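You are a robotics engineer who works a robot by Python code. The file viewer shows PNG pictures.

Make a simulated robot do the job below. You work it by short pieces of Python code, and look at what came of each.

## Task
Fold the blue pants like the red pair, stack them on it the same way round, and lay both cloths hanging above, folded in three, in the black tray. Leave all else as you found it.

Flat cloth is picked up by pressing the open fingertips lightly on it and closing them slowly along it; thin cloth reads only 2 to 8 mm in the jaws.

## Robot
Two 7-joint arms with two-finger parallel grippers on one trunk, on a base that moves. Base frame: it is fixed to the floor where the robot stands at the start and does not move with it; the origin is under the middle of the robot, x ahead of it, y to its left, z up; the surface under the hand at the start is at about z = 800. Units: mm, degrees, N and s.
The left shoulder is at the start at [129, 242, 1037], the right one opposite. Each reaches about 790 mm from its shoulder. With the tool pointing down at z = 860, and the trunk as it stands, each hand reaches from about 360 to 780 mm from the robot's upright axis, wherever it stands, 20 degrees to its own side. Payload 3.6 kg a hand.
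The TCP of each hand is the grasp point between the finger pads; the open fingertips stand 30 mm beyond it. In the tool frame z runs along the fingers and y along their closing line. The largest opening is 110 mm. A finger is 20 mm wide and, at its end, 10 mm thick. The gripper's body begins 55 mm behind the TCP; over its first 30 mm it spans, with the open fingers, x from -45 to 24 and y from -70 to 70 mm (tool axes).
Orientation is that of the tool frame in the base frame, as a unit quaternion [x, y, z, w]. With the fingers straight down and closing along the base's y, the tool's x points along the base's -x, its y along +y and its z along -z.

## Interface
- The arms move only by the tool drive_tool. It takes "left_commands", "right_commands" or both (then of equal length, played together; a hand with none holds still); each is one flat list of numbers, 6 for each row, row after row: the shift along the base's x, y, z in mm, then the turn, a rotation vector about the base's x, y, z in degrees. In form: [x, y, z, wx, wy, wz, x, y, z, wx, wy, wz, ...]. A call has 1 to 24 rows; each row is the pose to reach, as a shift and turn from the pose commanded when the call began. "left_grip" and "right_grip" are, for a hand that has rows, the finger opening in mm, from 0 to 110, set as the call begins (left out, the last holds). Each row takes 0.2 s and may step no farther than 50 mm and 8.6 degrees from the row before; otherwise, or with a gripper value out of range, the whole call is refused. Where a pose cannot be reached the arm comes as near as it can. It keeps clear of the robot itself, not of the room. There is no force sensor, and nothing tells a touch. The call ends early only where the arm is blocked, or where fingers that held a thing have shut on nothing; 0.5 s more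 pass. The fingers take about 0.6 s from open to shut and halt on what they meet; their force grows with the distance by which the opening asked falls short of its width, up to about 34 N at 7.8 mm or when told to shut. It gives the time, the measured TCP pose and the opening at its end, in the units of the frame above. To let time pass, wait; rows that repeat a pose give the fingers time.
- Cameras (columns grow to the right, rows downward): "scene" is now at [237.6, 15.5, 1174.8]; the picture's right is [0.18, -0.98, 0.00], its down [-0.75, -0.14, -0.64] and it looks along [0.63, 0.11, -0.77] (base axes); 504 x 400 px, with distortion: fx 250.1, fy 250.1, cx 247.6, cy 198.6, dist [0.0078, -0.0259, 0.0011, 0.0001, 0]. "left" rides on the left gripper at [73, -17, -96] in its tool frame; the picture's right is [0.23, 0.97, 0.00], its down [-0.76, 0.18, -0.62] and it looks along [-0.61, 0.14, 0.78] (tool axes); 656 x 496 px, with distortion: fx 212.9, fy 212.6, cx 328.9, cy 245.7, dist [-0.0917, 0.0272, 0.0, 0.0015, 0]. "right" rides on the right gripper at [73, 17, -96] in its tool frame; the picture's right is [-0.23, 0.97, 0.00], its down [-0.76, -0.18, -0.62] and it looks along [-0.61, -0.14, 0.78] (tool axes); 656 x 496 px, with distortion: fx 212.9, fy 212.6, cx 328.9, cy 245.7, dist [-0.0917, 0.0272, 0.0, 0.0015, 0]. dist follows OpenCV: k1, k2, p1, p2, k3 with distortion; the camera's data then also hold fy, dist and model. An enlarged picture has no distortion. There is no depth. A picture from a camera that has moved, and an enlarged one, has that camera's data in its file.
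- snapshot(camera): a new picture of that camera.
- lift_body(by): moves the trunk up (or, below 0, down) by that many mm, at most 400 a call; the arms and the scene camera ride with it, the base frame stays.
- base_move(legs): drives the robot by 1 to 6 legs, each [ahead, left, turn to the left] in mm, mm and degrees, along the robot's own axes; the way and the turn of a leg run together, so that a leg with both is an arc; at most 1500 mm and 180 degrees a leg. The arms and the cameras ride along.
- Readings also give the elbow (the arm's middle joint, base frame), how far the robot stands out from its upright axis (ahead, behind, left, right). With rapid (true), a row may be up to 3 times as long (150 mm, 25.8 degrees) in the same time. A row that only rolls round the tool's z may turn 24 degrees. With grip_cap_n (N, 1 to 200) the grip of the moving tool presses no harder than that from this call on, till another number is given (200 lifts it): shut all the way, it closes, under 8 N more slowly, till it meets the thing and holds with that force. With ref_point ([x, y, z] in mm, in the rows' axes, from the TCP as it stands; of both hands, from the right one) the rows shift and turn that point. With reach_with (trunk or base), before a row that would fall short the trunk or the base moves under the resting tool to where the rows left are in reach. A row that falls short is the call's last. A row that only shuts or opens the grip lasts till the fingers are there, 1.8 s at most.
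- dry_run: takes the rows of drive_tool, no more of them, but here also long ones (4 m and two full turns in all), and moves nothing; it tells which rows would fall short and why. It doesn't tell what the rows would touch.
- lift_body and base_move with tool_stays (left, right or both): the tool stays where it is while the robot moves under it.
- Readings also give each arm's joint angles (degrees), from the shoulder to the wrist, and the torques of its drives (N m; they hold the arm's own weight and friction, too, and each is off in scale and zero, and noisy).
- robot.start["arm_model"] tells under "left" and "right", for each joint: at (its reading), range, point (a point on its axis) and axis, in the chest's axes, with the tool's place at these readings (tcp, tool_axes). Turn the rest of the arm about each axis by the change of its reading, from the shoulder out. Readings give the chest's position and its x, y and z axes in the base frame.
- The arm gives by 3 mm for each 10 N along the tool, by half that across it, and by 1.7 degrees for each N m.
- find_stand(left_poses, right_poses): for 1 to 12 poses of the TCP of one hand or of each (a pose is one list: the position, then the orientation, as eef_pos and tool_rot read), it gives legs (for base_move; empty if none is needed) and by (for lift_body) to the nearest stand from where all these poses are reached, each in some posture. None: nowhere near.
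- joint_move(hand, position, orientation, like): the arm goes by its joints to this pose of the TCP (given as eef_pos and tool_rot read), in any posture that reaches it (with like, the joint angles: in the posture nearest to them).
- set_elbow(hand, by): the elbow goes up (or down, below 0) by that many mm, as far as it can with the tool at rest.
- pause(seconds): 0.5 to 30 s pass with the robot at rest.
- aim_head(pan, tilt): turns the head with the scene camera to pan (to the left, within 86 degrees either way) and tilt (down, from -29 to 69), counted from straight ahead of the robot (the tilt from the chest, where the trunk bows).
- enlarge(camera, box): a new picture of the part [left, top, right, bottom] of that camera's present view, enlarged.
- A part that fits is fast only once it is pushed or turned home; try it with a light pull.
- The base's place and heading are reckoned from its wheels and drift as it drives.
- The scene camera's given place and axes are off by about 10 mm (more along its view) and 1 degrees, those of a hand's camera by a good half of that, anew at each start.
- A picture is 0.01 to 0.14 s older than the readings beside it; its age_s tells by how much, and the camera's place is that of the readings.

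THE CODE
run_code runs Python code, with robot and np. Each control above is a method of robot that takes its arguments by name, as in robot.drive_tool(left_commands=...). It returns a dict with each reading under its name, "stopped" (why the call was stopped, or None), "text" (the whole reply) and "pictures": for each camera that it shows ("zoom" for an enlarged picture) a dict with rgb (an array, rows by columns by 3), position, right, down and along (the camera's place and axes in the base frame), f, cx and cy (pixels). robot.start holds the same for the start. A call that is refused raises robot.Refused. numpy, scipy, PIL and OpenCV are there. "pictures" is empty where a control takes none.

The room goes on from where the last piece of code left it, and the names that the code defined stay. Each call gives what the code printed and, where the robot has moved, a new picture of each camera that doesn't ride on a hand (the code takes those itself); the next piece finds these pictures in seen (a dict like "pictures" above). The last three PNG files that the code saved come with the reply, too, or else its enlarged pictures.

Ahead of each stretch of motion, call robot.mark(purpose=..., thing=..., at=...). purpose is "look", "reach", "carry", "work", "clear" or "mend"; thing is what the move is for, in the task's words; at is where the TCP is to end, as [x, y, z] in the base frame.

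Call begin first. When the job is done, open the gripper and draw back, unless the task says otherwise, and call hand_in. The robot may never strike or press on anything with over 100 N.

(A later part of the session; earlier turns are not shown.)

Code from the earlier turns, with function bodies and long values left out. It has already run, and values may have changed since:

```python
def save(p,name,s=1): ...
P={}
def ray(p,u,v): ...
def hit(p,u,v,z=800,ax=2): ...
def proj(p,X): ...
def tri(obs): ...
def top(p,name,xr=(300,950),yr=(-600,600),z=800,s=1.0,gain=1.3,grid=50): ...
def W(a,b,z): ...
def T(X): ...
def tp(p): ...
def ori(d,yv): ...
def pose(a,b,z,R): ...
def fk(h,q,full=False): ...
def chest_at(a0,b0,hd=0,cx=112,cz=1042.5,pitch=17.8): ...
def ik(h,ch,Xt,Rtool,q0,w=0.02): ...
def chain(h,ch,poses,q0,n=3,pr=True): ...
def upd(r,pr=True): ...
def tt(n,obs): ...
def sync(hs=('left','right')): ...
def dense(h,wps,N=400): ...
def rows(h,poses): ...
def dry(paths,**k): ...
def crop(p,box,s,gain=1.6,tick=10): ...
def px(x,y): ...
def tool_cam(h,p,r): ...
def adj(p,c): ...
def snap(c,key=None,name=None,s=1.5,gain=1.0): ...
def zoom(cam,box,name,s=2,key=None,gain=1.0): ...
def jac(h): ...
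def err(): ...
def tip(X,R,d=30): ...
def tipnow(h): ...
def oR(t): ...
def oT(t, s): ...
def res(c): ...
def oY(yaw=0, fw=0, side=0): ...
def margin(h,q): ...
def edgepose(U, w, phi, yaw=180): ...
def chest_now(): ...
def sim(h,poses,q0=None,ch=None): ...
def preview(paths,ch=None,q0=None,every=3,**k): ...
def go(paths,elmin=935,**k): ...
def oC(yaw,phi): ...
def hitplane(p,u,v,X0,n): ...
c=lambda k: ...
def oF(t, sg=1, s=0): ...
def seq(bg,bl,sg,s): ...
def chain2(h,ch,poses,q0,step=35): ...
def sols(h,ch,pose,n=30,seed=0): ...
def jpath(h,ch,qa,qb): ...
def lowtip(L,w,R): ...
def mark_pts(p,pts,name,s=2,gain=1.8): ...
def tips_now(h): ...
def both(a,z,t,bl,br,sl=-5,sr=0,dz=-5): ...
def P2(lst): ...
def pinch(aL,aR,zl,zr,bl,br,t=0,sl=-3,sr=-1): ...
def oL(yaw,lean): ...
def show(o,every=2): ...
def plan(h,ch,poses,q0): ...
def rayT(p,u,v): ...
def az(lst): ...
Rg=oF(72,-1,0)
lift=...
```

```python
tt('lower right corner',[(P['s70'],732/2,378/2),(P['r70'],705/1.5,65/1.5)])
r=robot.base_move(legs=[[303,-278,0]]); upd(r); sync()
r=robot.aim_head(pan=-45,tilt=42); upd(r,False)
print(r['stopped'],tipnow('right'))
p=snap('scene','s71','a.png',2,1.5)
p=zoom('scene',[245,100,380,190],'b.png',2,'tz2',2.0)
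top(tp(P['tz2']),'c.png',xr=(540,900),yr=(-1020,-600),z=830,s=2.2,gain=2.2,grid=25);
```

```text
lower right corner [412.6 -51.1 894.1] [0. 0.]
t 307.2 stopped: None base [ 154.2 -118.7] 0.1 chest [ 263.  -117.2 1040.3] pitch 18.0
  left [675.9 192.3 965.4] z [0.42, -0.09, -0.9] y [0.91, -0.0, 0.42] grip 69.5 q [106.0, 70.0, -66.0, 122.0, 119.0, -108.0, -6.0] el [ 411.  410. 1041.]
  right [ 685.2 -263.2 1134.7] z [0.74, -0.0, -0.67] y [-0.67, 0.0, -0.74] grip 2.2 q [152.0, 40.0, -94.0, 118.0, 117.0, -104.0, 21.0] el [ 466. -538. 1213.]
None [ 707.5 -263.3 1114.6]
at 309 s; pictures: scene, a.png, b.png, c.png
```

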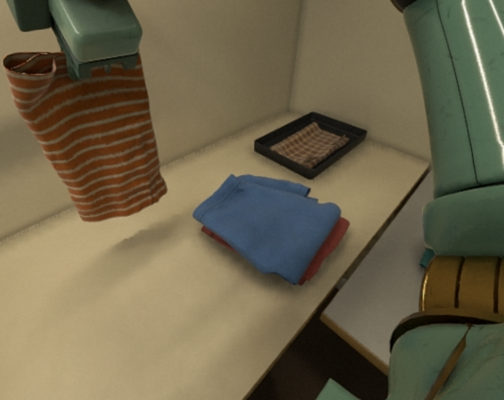

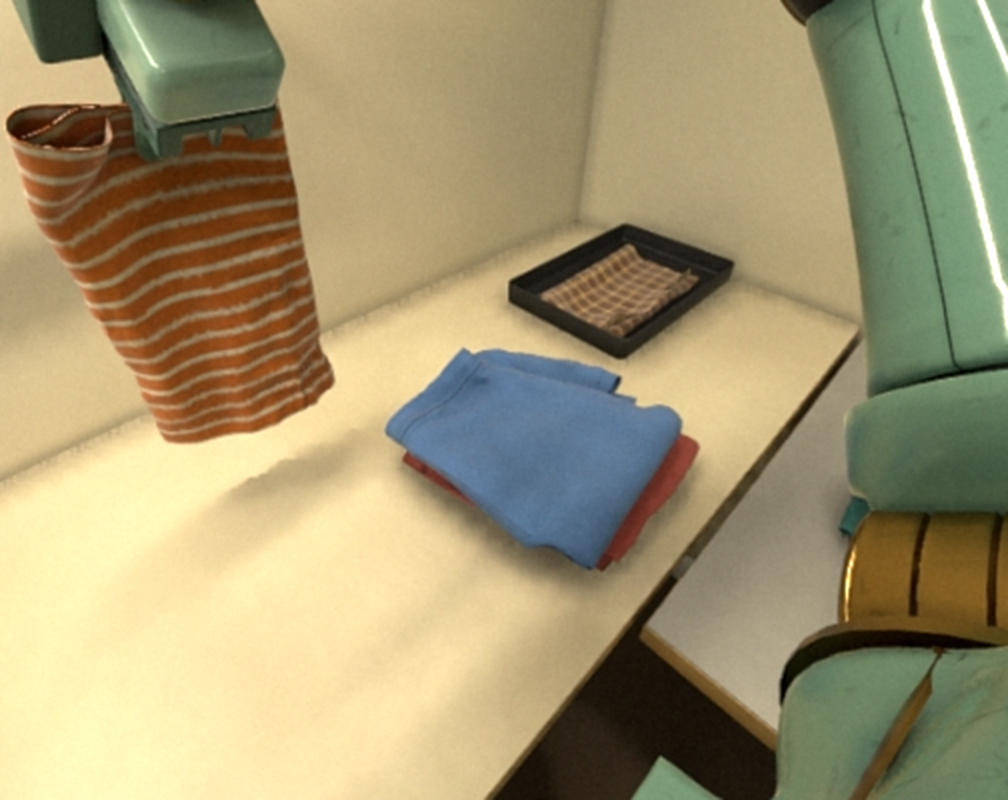

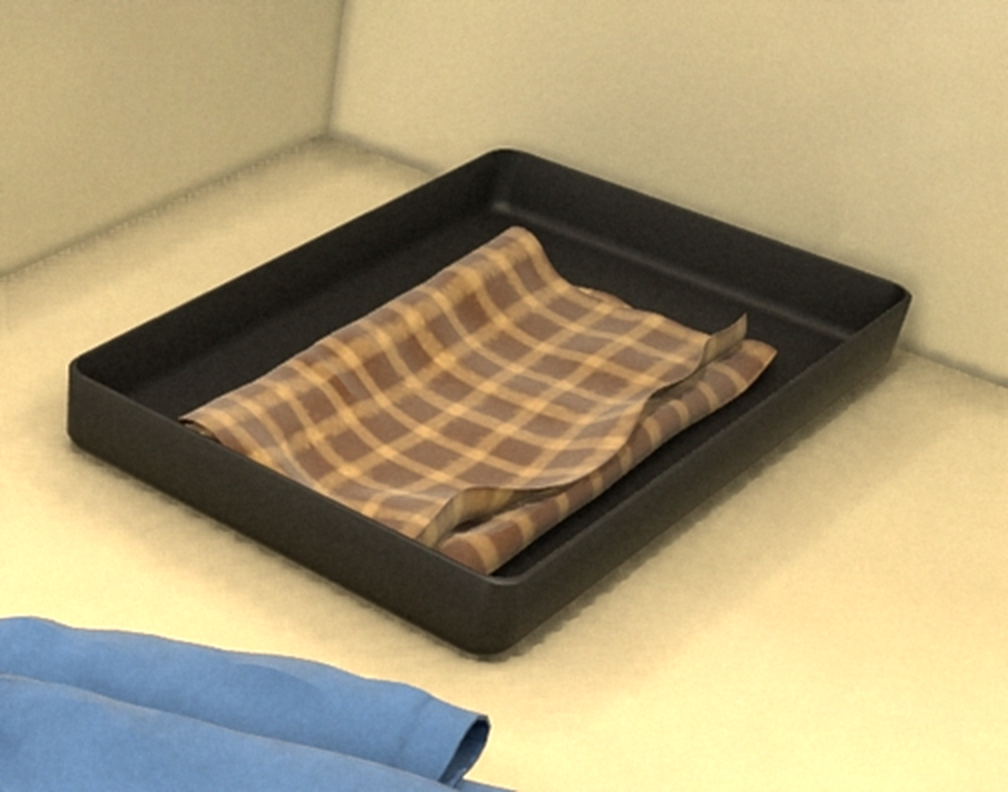

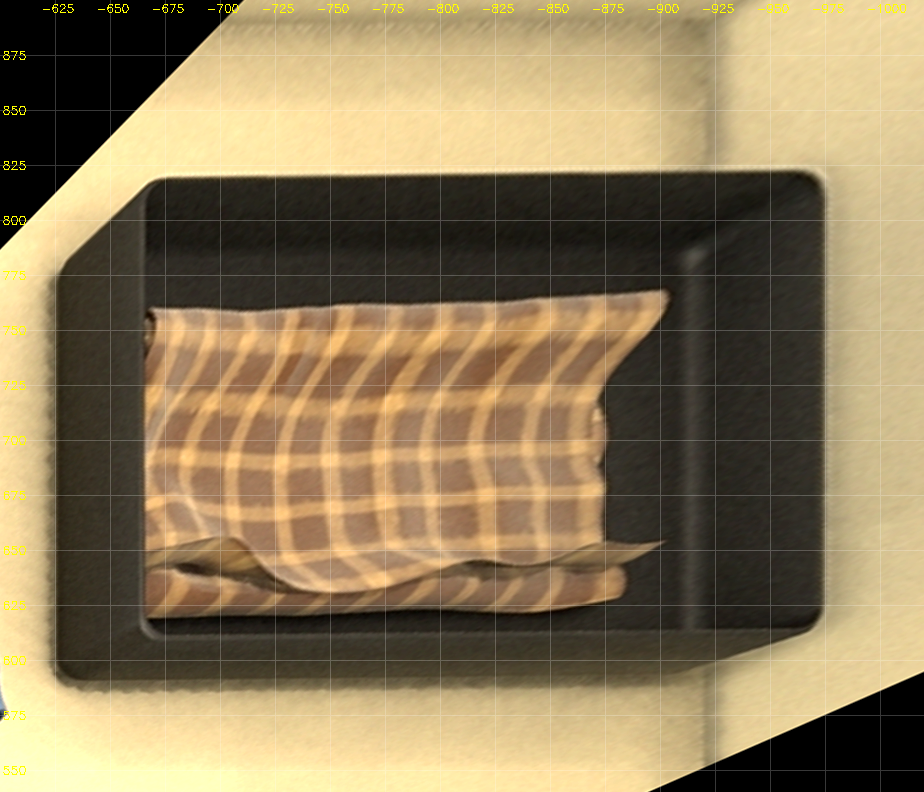

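```python
sw=[tip([711,-337,1130],oL(78,50)),tip([712,-460,1134],oL(55,50)),tip([706,-650,1128],oL(24,50)),tip([701,-850,1090],oL(0,55))]
dry({'right':sw})
r=go({'right':sw},step=30,ang=6)
zoom('right',[380,0,560,220],'b.png',2,'rz',2.0)
zoom('scene',[290,80,380,150],'a.png',2,'sz',2.0)
snap('right','r72','c.png',1.5,1.6)
```

```text
16 rows: every row is in reach
t 313.4 stopped: None base [ 154.1 -118.7] 0.1 chest [ 262.5 -117.4 1040.4] pitch 17.9
  left [675.3 192.2 965.8] z [0.42, -0.08, -0.9] y [0.91, -0.0, 0.42] grip 69.5 q [106.0, 70.0, -66.0, 122.0, 119.0, -108.0, -6.0] el [ 410.  410. 1041.]
  right [ 700.4 -826.3 1107.2] z [-0.0, -0.82, -0.57] y [-0.0, 0.57, -0.82] grip 2.2 q [141.0, 62.0, -106.0, 58.0, 82.0, -120.0, 23.0] el [ 431. -620. 1121.]
at 315 s; pictures: scene, b.png, a.png, c.png
```

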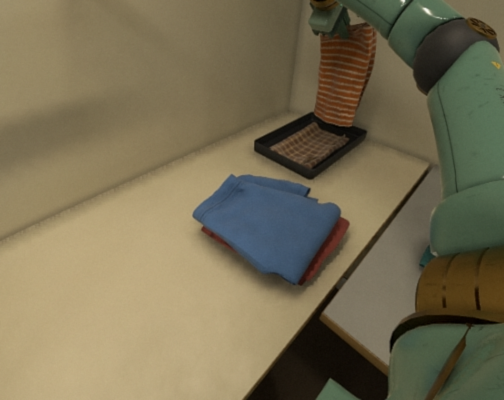

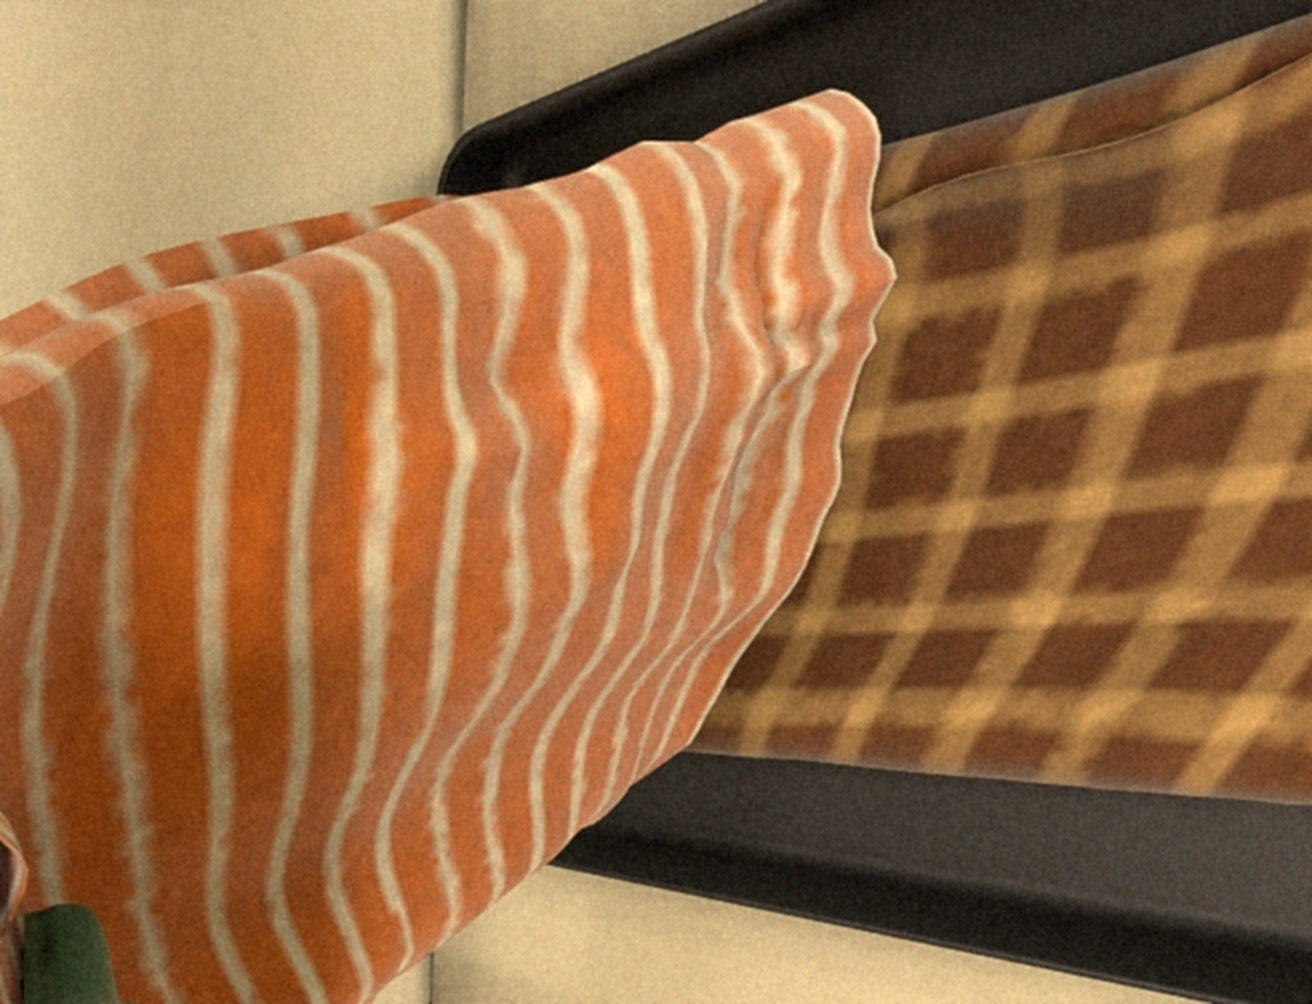

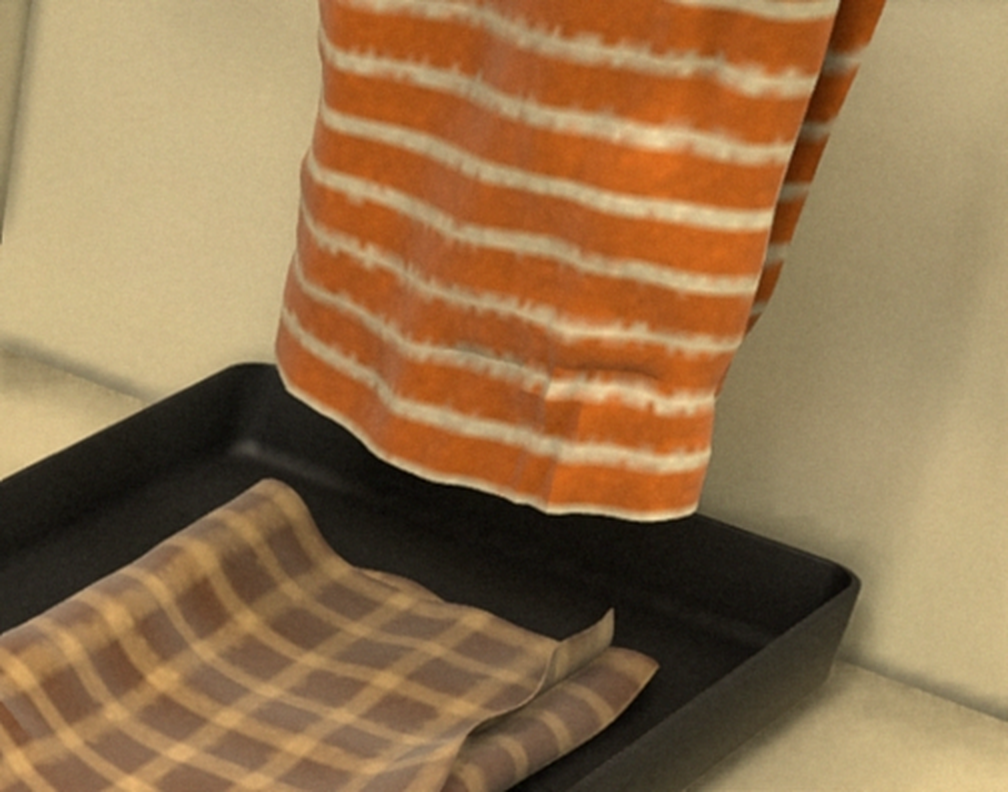

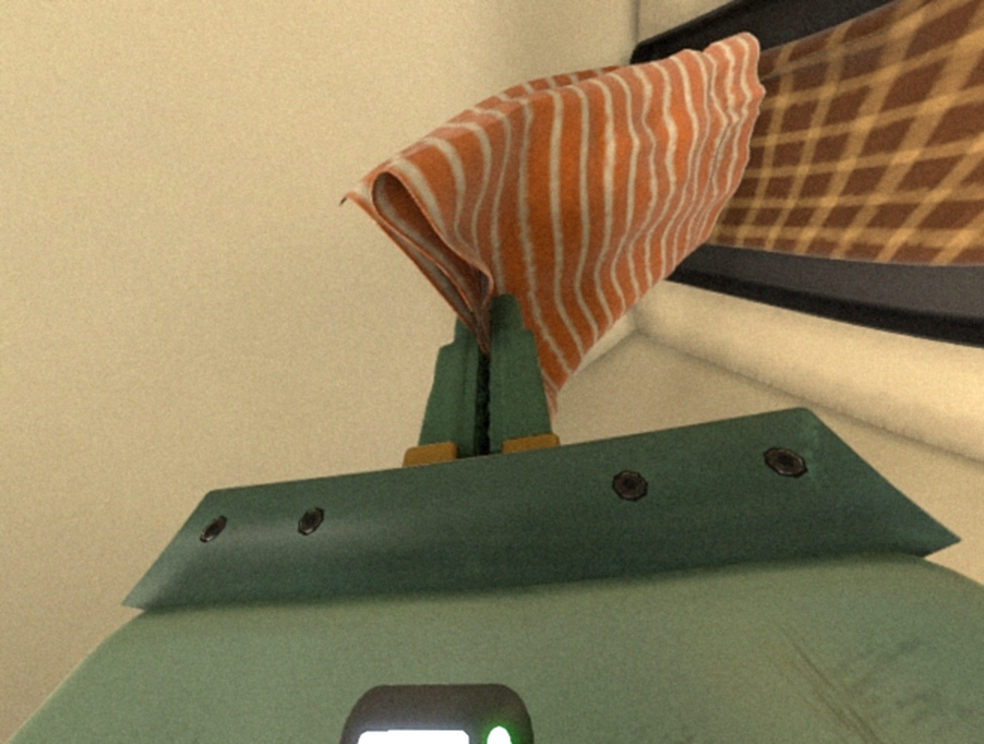

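```python
tt('near fold low',[(P['sz'],696/2,513/2),(P['rz'],843/2,92/2)])
tt('kink low',[(P['sz'],548/2,512/2),(P['rz'],895/2,275/2)])
tt('mid low',[(P['sz'],378/2,455/2),(P['rz'],805/2,575/2)])
tt('far low',[(P['sz'],282/2,382/2),(P['rz'],690/2,745/2)])
tt('tray near-right rim',[(P['sz'],857/2,578/2),(P['rz'],455/2,145/2)])
print(tipnow('right'))
```

```text
near fold low [ 623.6 -855.9  883. ] [2.1 2.1]
kink low [ 653.  -841.1  878.1] [0.5 0.5]
mid low [ 703.6 -842.9  876.2] [0.6 0.6]
far low [ 742.6 -856.3  879.9] [0.2 0.2]
tray near-right rim [ 610.5 -965.8  833.3] [3.5 3.5]
[ 701. -850. 1090.]
at 315 s; pictures: none, as the robot has not moved
```

```python
lay=[tip([707,-900,1062],oL(0,59)),tip([708,-924,1030],oL(0,61)),tip([708,-893,1008],oL(0,54)),tip([707,-850,977],oL(0,47)),tip([706,-805,938],oL(0,44)),tip([704,-762,897],oL(0,44))]
dry({'right':lay})
r=go({'right':lay[:2]},step=20)
zoom('scene',[290,80,380,150],'c.png',2,'sz0',2.0)
r=go({'right':lay[2:]},step=22)
snap('right','r73','b.png',1.5,1.6)
zoom('scene',[245,70,380,190],'a.png',2,'sz',2.0)
```

```text
9 rows: every row is in reach
t 317.0 stopped: None base [ 154.1 -118.7] 0.1 chest [ 262.7 -117.2 1040.5] pitch 18.0
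  left [675.5 192.2 965.6] z [0.42, -0.08, -0.9] y [0.91, -0.0, 0.42] grip 69.5 q [106.0, 70.0, -66.0, 122.0, 119.0, -108.0, -6.0] el [ 410.  410. 1041.]
  right [ 707.4 -898.3 1044.6] z [0.0, -0.87, -0.49] y [-0.0, 0.49, -0.87] grip 2.2 q [132.0, 62.0, -112.0, 46.0, 68.0, -94.0, 13.0] el [ 442. -621. 1095.]
t 320.9 stopped: None base [ 154.1 -118.7] 0.1 chest [ 262.9 -117.3 1040. ] pitch 18.0
  left [675.5 192.2 965.6] z [0.42, -0.08, -0.9] y [0.91, -0.0, 0.42] grip 69.5 q [106.0, 70.0, -66.0, 122.0, 119.0, -108.0, -6.0] el [ 411.  410. 1041.]
  right [ 704.6 -742.1  918.9] z [-0.0, -0.7, -0.72] y [0.0, 0.72, -0.7] grip 2.2 q [127.0, 69.0, -113.0, 82.0, 94.0, -118.0, 50.0] el [ 417. -639. 1070.]
at 321 s; pictures: scene, c.png, b.png, a.png
```

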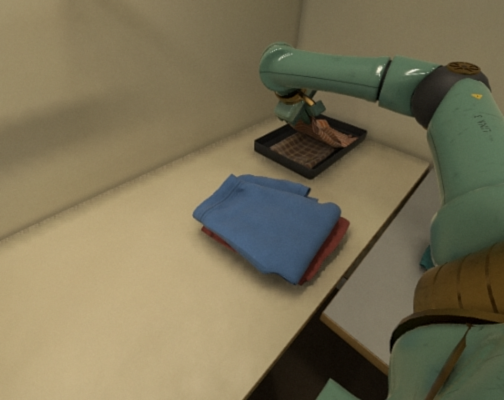

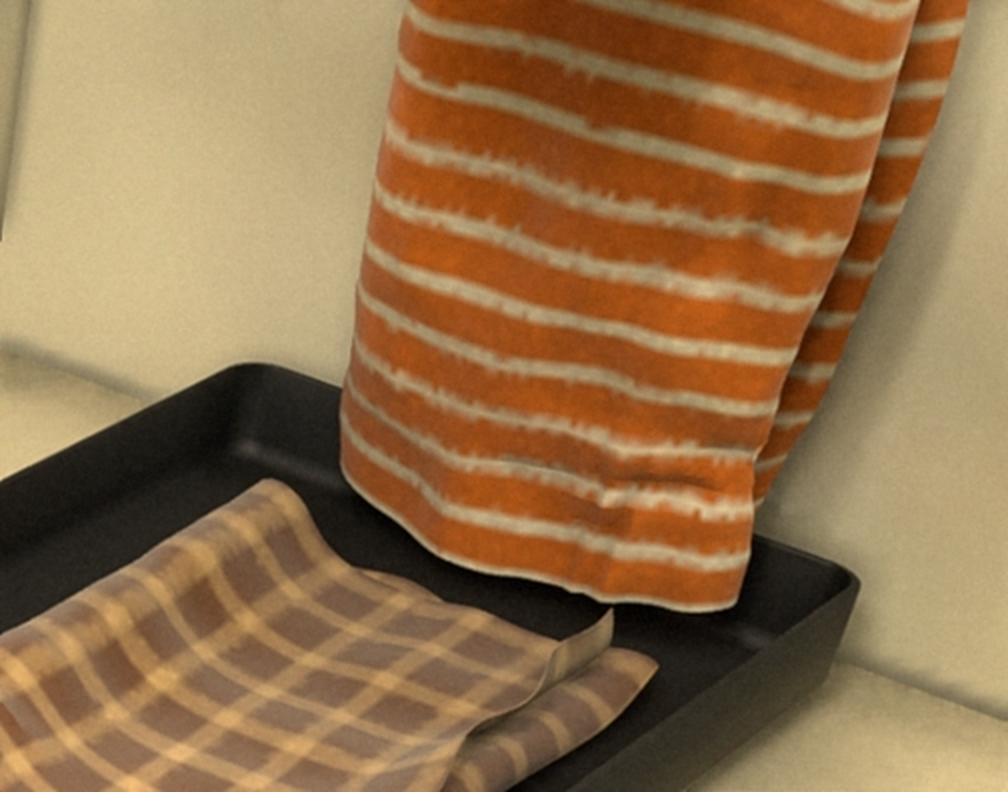

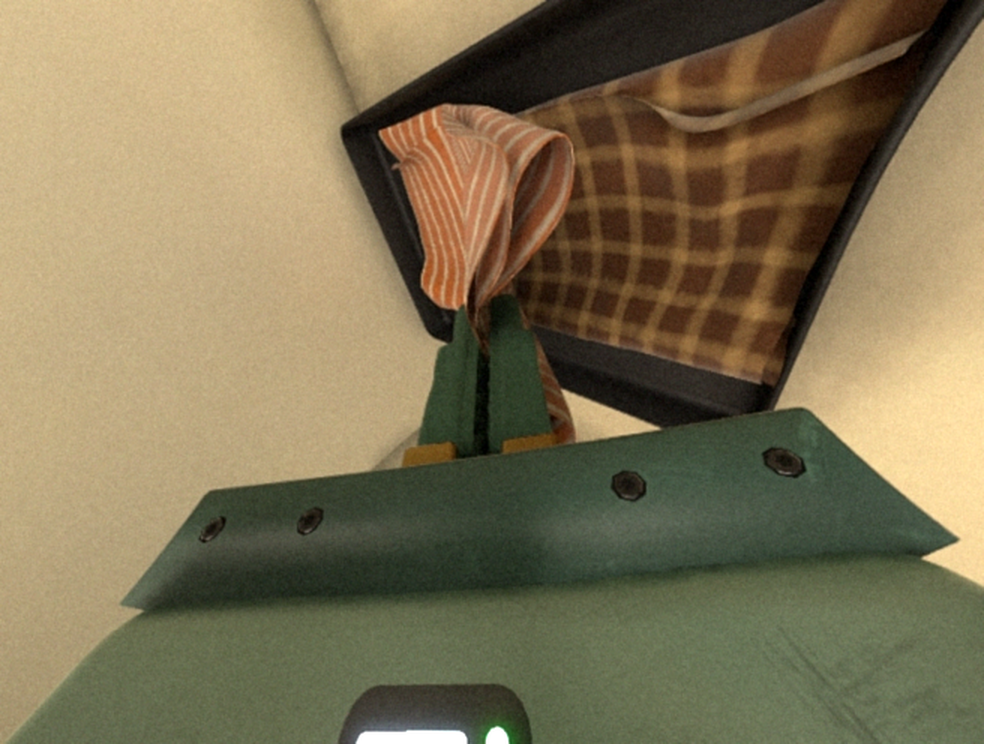

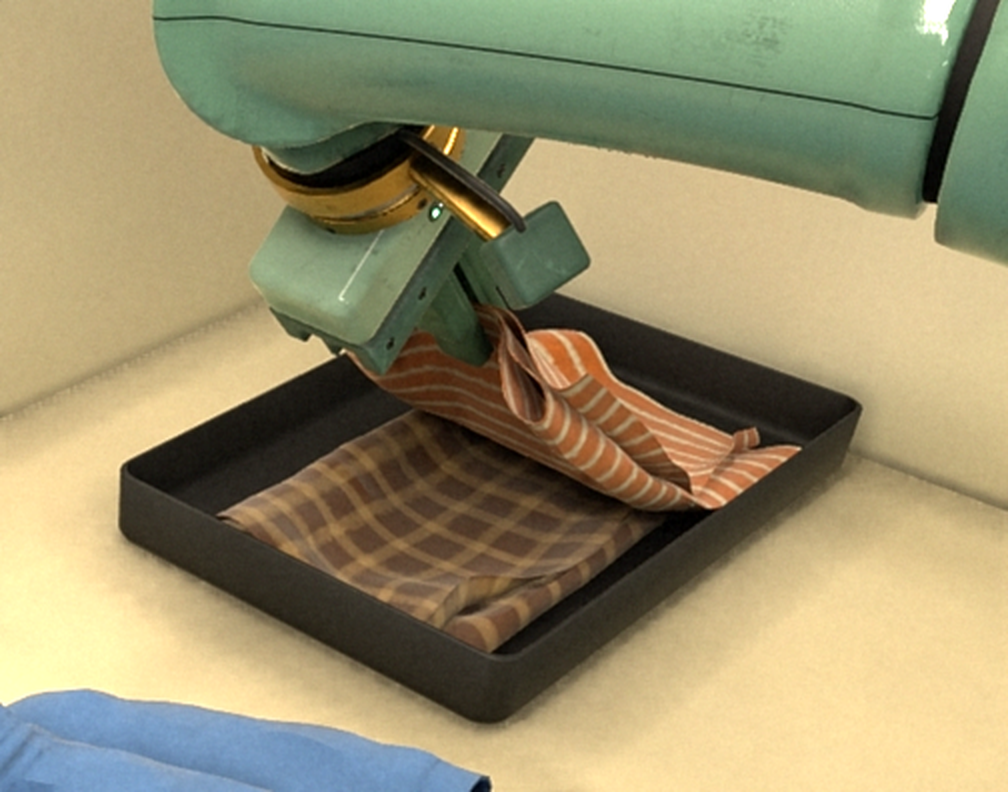

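```python
tt('free corner',[(P['sz'],800/2,447/2),(P['r73'],379/1.5,131/1.5)])
tt('near bend',[(P['sz'],708/2,508/2),(P['r73'],443/1.5,104/1.5)])
tt('rim near-right',[(P['sz'],858/2,403/2),(P['r73'],343/1.5,127/1.5)])
for u,v in [(379,131),(405,175),(425,255),(422,285),(445,305)]:
    print('end',np.round(T(hit(P['r73'],u/1.5,v/1.5,815))))
zoom('right',[220,55,400,225],'a.png',2,'rz',1.6)
```

```text
free corner [ 622.9 -933.8  818.5] [1.4 1.4]
near bend [ 623.9 -850.8  818.8] [2.3 2.3]
rim near-right [ 612.8 -959.4  834.5] [0.1 0.1]
end [ 622. -943.  815.]
end [ 656. -927.  815.]
end [ 724. -939.  815.]
end [ 759. -966.  815.]
end [ 777. -934.  815.]
at 321 s; pictures: a.png
```

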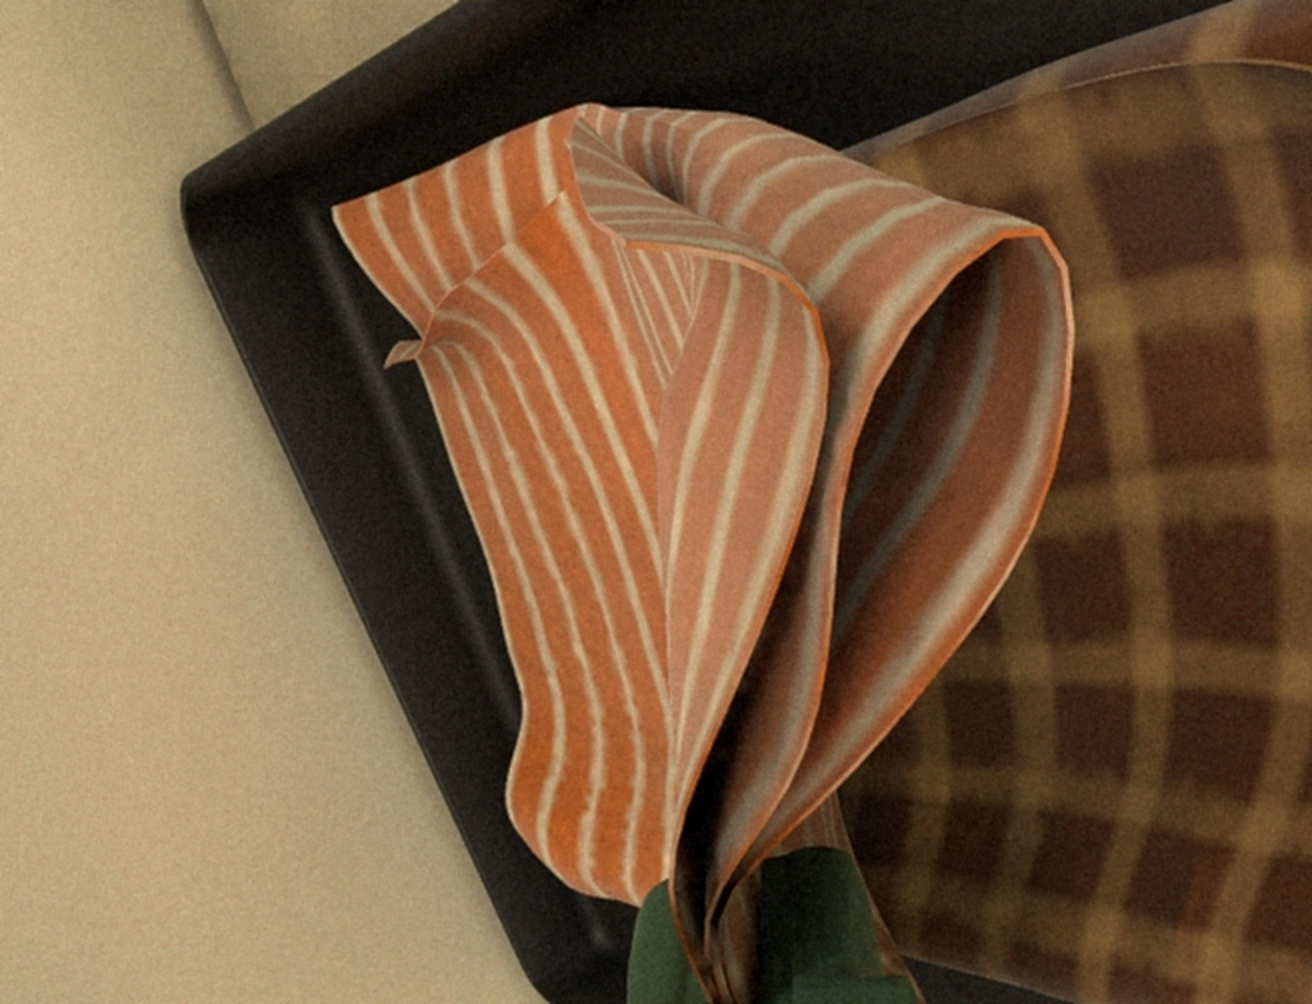

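```python
r=go({'right':[tip([704,-738,870],oL(0,43)),tip([703,-723,846],oL(0,42))]},step=18)
zoom('scene',[245,70,380,190],'c.png',2,'sz0',2.0)
robot.mark(purpose='clear',thing='folded orange cloth in the black tray',at=list(W(703,-640,935)))
r=go({'right':[tip([703,-721,848],oL(0,42)),tip([703,-694,864],oL(0,42)),tip([703,-660,912],oL(0,42))]},grip={'right':24},step=16)
zoom('right',[195,10,415,260],'b.png',2,'rz',1.6)
zoom('scene',[245,90,380,190],'a.png',2,'sz',2.0)
```

```text
t 322.2 stopped: None base [ 154.1 -118.7] 0.1 chest [ 262.8 -117.4 1040. ] pitch 18.0
  left [675.4 192.  965.8] z [0.42, -0.08, -0.9] y [0.91, -0.0, 0.42] grip 69.5 q [106.0, 70.0, -66.0, 122.0, 119.0, -108.0, -6.0] el [ 411.  410. 1041.]
  right [ 703.4 -703.6  868.4] z [-0.0, -0.67, -0.74] y [-0.0, 0.74, -0.67] grip 2.2 q [124.0, 67.0, -117.0, 87.0, 95.0, -114.0, 59.0] el [ 425. -637. 1063.]
t 324.3 stopped: None base [ 154.1 -118.7] 0.1 chest [ 262.8 -117.3 1040. ] pitch 18.0
  left [675.4 192.1 965.7] z [0.42, -0.08, -0.9] y [0.91, -0.0, 0.42] grip 69.5 q [106.0, 70.0, -66.0, 122.0, 119.0, -108.0, -6.0] el [ 411.  410. 1041.]
  right [ 703.5 -640.3  935. ] z [-0.0, -0.67, -0.74] y [-0.0, 0.74, -0.67] grip 24.2 q [134.0, 63.0, -117.0, 95.0, 112.0, -133.0, 74.0] el [ 436. -624. 1094.]
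at 324 s; pictures: scene, c.png, b.png, a.png
```

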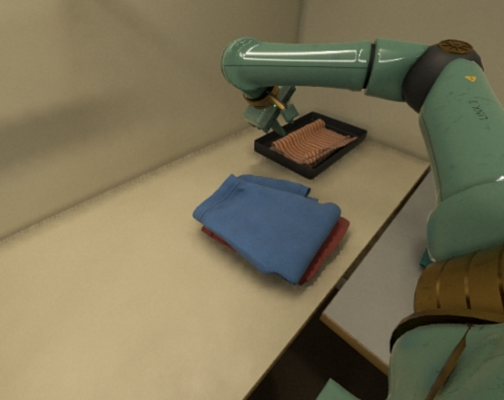

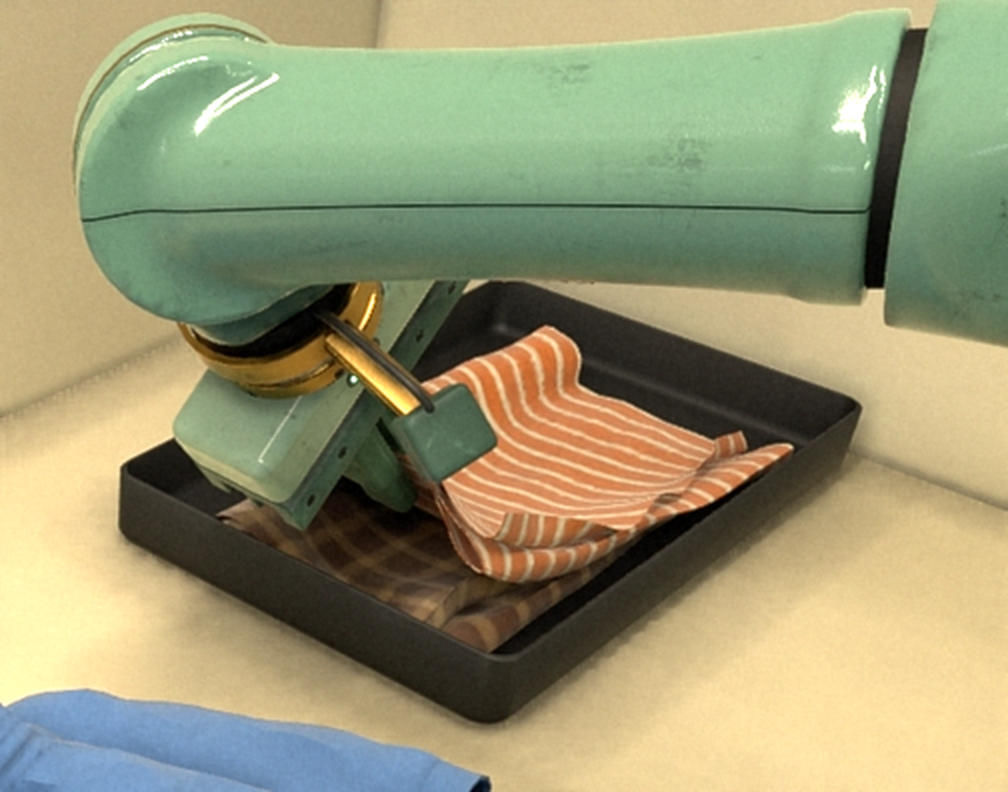

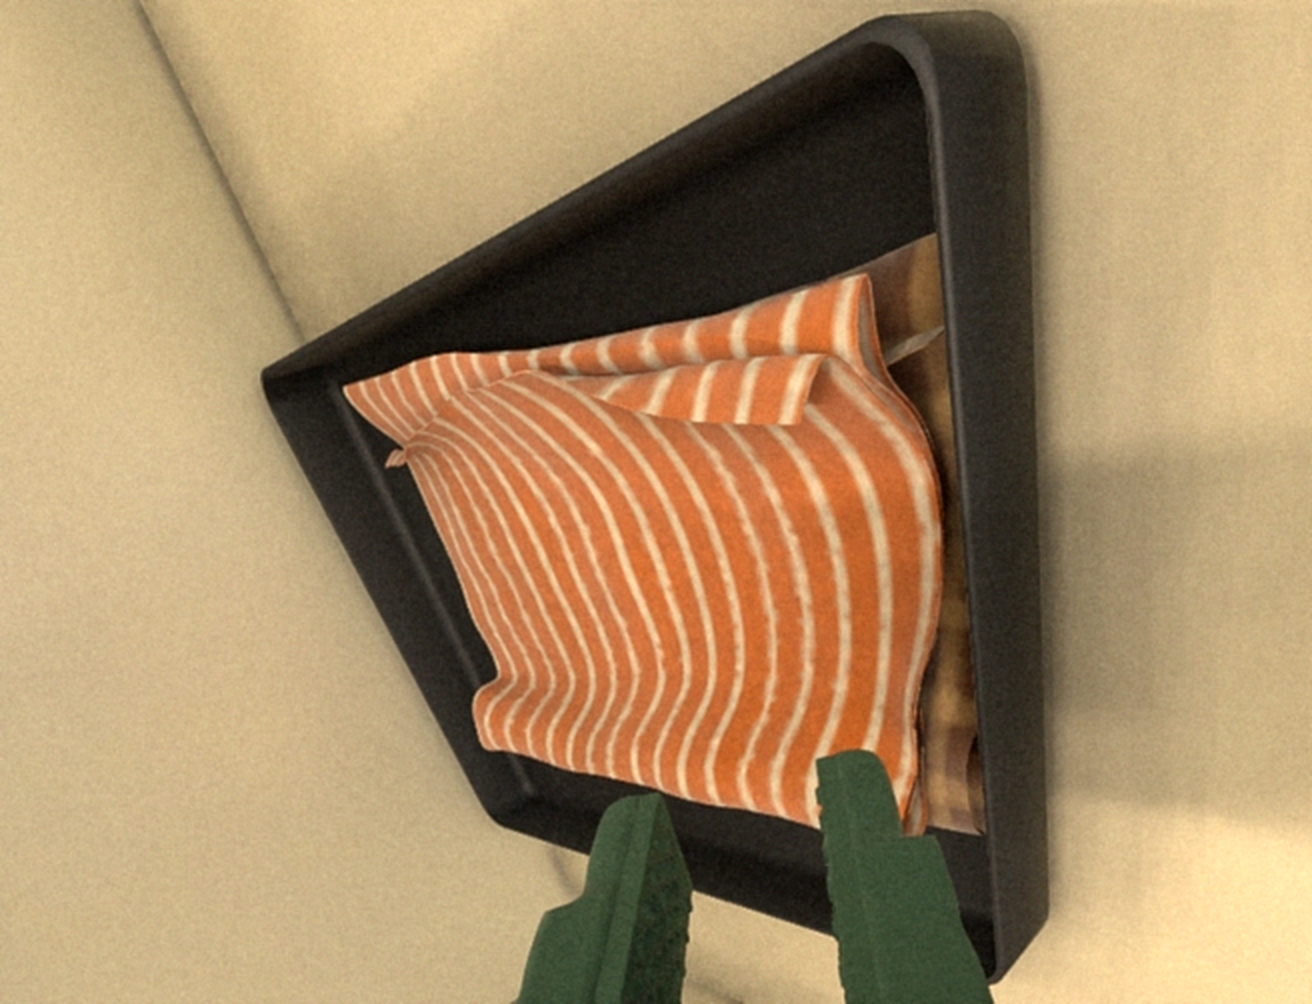

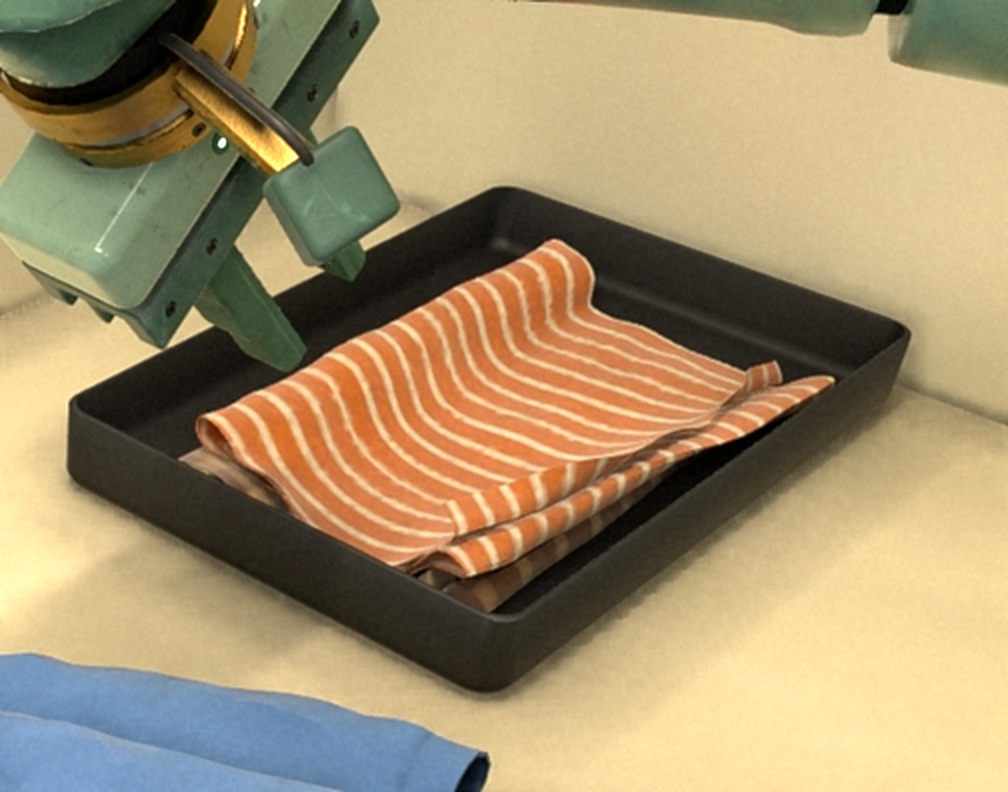

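```python
tt('near fold left',[(P['sz'],468/2,576/2),(P['rz'],868/2,276/2)])
tt('hem left',[(P['sz'],448/2,501/2),(P['rz'],800/2,423/2)])
tt('far fold left',[(P['sz'],198/2,425/2),(P['rz'],918/2,835/2)])
tt('far fold right top',[(P['sz'],556/2,239/2),(P['rz'],474/2,715/2)])
tt('near fold right',[(P['sz'],834/2,378/2),(P['rz'],345/2,386/2)])
tt('hem right',[(P['sz'],777/2,361/2),(P['rz'],386/2,466/2)])
tt('trough right',[(P['sz'],592/2,306/2),(P['rz'],497/2,672/2)])
tt('brown far left',[(P['sz'],178/2,459/2),(P['rz'],980/2,833/2)])
zoom('scene',[262,108,362,180],'a.png',2,'sz2',2.0)
```

```text
near fold left [ 638.7 -685.7  826.4] [0.9 0.9]
hem left [ 657.4 -693.5  844.5] [0. 0.]
far fold left [ 759.4 -681.6  836.3] [2.4 2.4]
far fold right top [ 736.8 -878.3  855.2] [2.8 2.8]
near fold right [ 625.4 -931.8  818.4] [1.1 1.1]
hem right [ 652.8 -937.   813.9] [1.1 1.1]
trough right [ 742.1 -934.7  807.2] [0.1 0.1]
brown far left [ 758.4 -667.6  828.6] [0.8 0.8]
at 324 s; pictures: a.png
```

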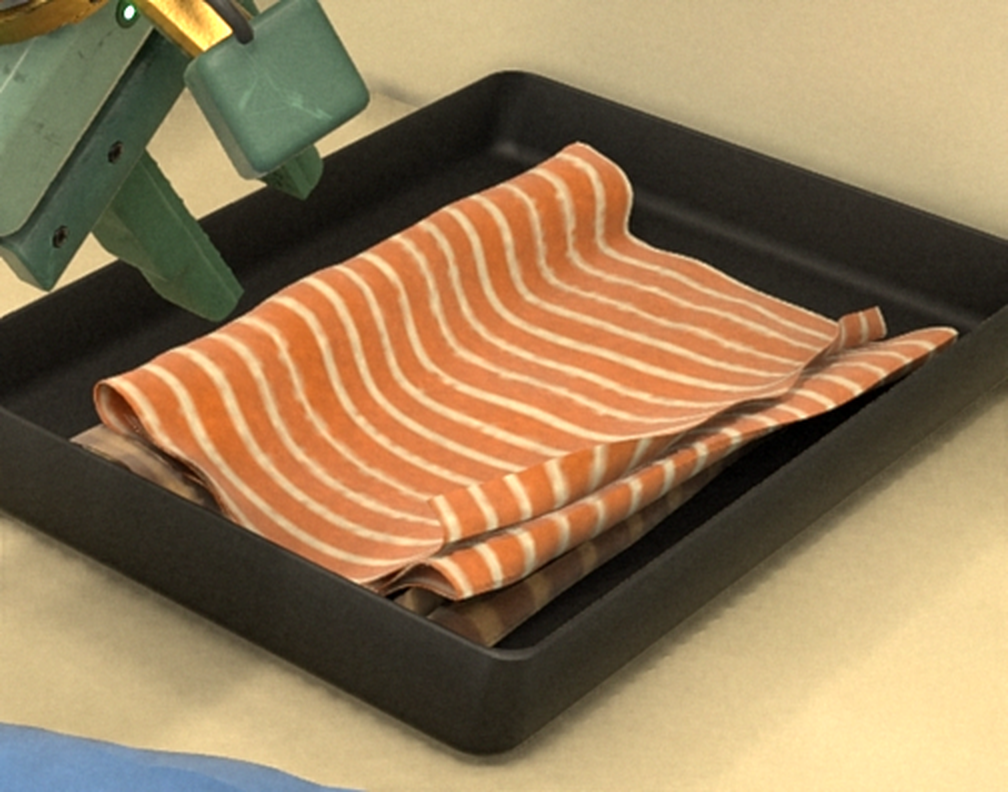

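```python
robot.mark(purpose='work',thing='both folded cloths in the tray: pat the far folds flat',at=list(W(750,-715,830)))
def pat(b,R,z=806,a0=743,a1=762):
    return [tip([a0,b,862],R),tip([a0+4,b,843],R),tip([a1-5,b,825],R),tip([a1,b,z],R)]
Rp1=oL(15,33)
pth={'right':[tip([725,-700,890],oL(8,38))]+pat(-728,Rp1)}
dry(pth)
r=go(pth,grip={'right':0},step=18,extra={'grip_cap_n':30})
err()
zoom('scene',[245,90,380,190],'a.png',2,'sz',2.0)
snap('right','r74','b.png',1.5,1.6)
```

```text
6 rows: every row is in reach
t 326.7 stopped: None base [ 154.1 -118.7] 0.1 chest [ 262.3 -116.7 1040.5] pitch 17.9
  left [675.  192.4 966.1] z [0.42, -0.09, -0.9] y [0.91, -0.0, 0.42] grip 69.5 q [106.0, 70.0, -66.0, 122.0, 119.0, -108.0, -6.0] el [ 411.  410. 1041.]
  right [ 757.9 -712.4  833.1] z [0.14, -0.53, -0.84] y [-0.21, 0.81, -0.54] grip 0.0 q [116.0, 63.0, -110.0, 73.0, 91.0, -92.0, 28.0] el [ 447. -625. 1046.]
left meas-cmd [-0.9  0.2  0.7] tq [9.01, -0.73, 6.31, -1.65, -0.31, 0.14, -0.04] Jz [0.39, 0.0, 0.35, -0.04, -0.05, 0.02, -0.0]
right meas-cmd [ 0.1 -0.2  1.9] tq [10.41, -2.34, 6.06, -0.56, 0.0, 0.12, -0.07] Jz [0.48, -0.05, 0.27, -0.06, -0.1, -0.04, 0.0]
at 327 s; pictures: scene, a.png, b.png
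```

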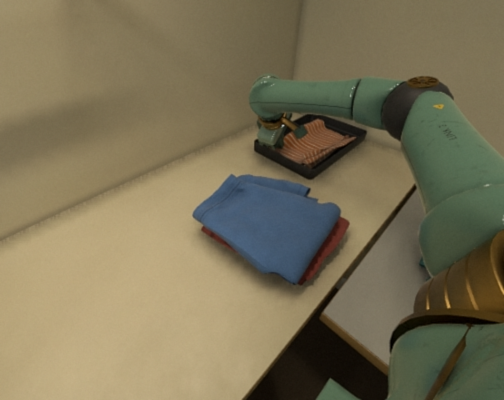

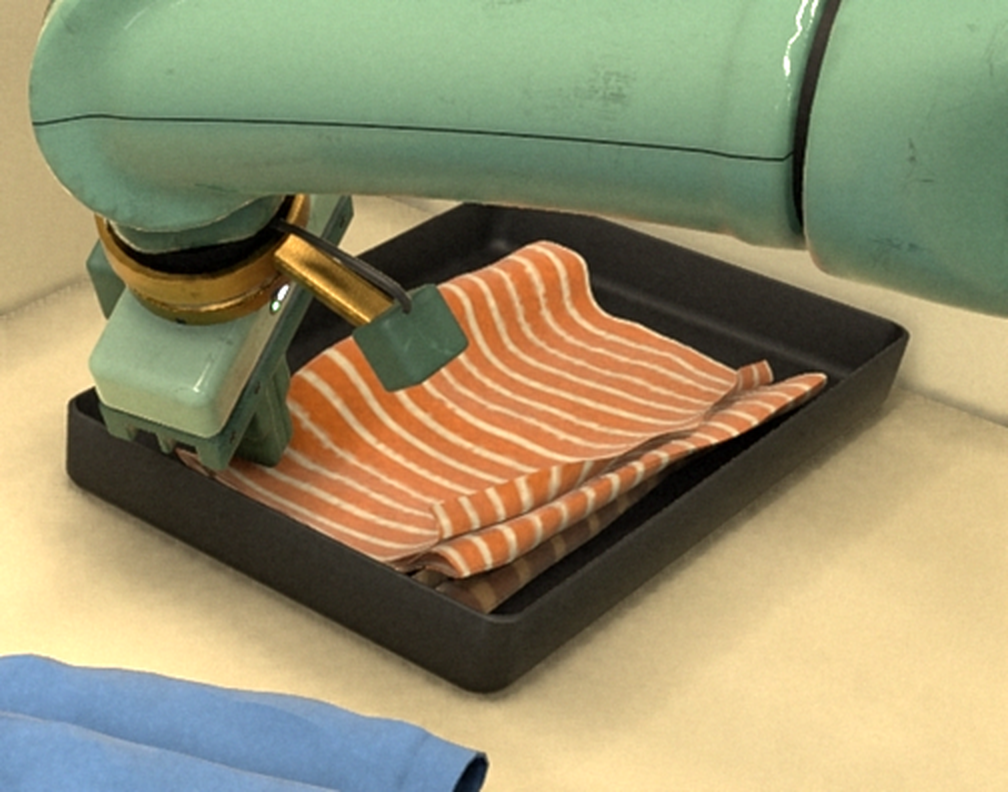

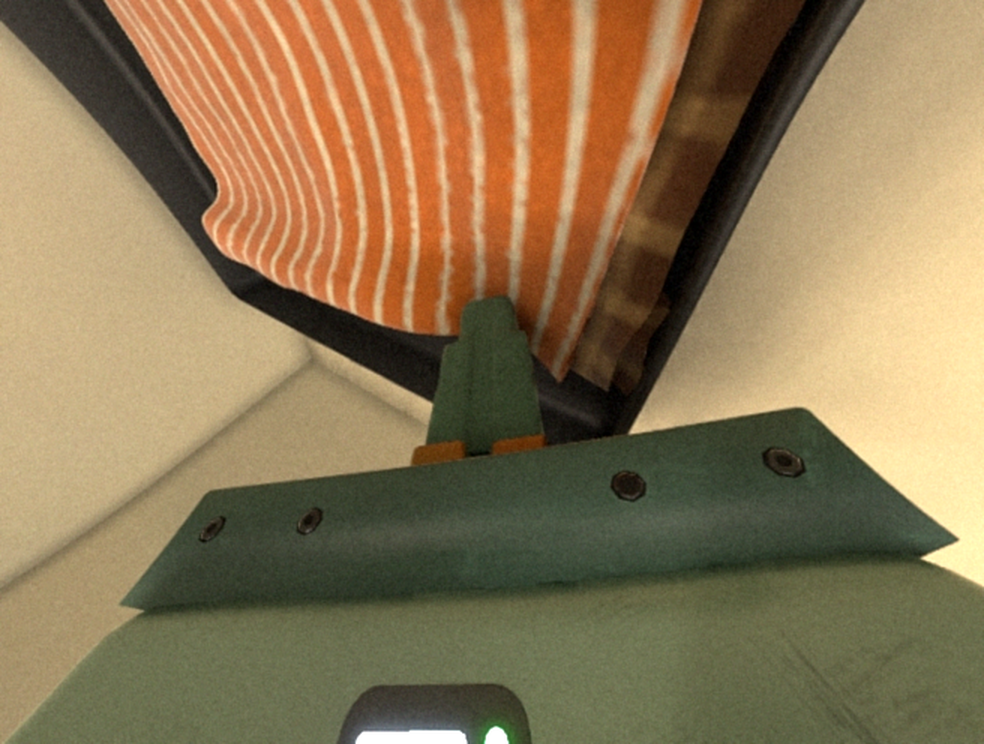

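```python
Rp2=oL(22,38)
pth={'right':[tip([762,-730,835],Rp1),tip([754,-760,862],oL(18,35)),tip([748,-795,864],Rp2)]}
dry(pth)
r=go(pth,step=22)
zoom('scene',[245,90,380,190],'a.png',2,'sz',2.0)
snap('right','r75','b.png',1.5,1.6)
```

```text
4 rows: every row is in reach
t 328.4 stopped: None base [ 154.1 -118.6] 0.1 chest [ 262.9 -117.2 1040.2] pitch 18.0
  left [675.3 192.2 966. ] z [0.42, -0.08, -0.9] y [0.91, -0.0, 0.42] grip 69.5 q [106.0, 70.0, -66.0, 122.0, 119.0, -108.0, -6.0] el [ 410.  410. 1041.]
  right [ 741.  -778.7  888.1] z [0.23, -0.57, -0.79] y [-0.3, 0.73, -0.62] grip 0.0 q [119.0, 71.0, -105.0, 73.0, 84.0, -89.0, 11.0] el [ 408. -645. 1052.]
at 328 s; pictures: scene, a.png, b.png
```

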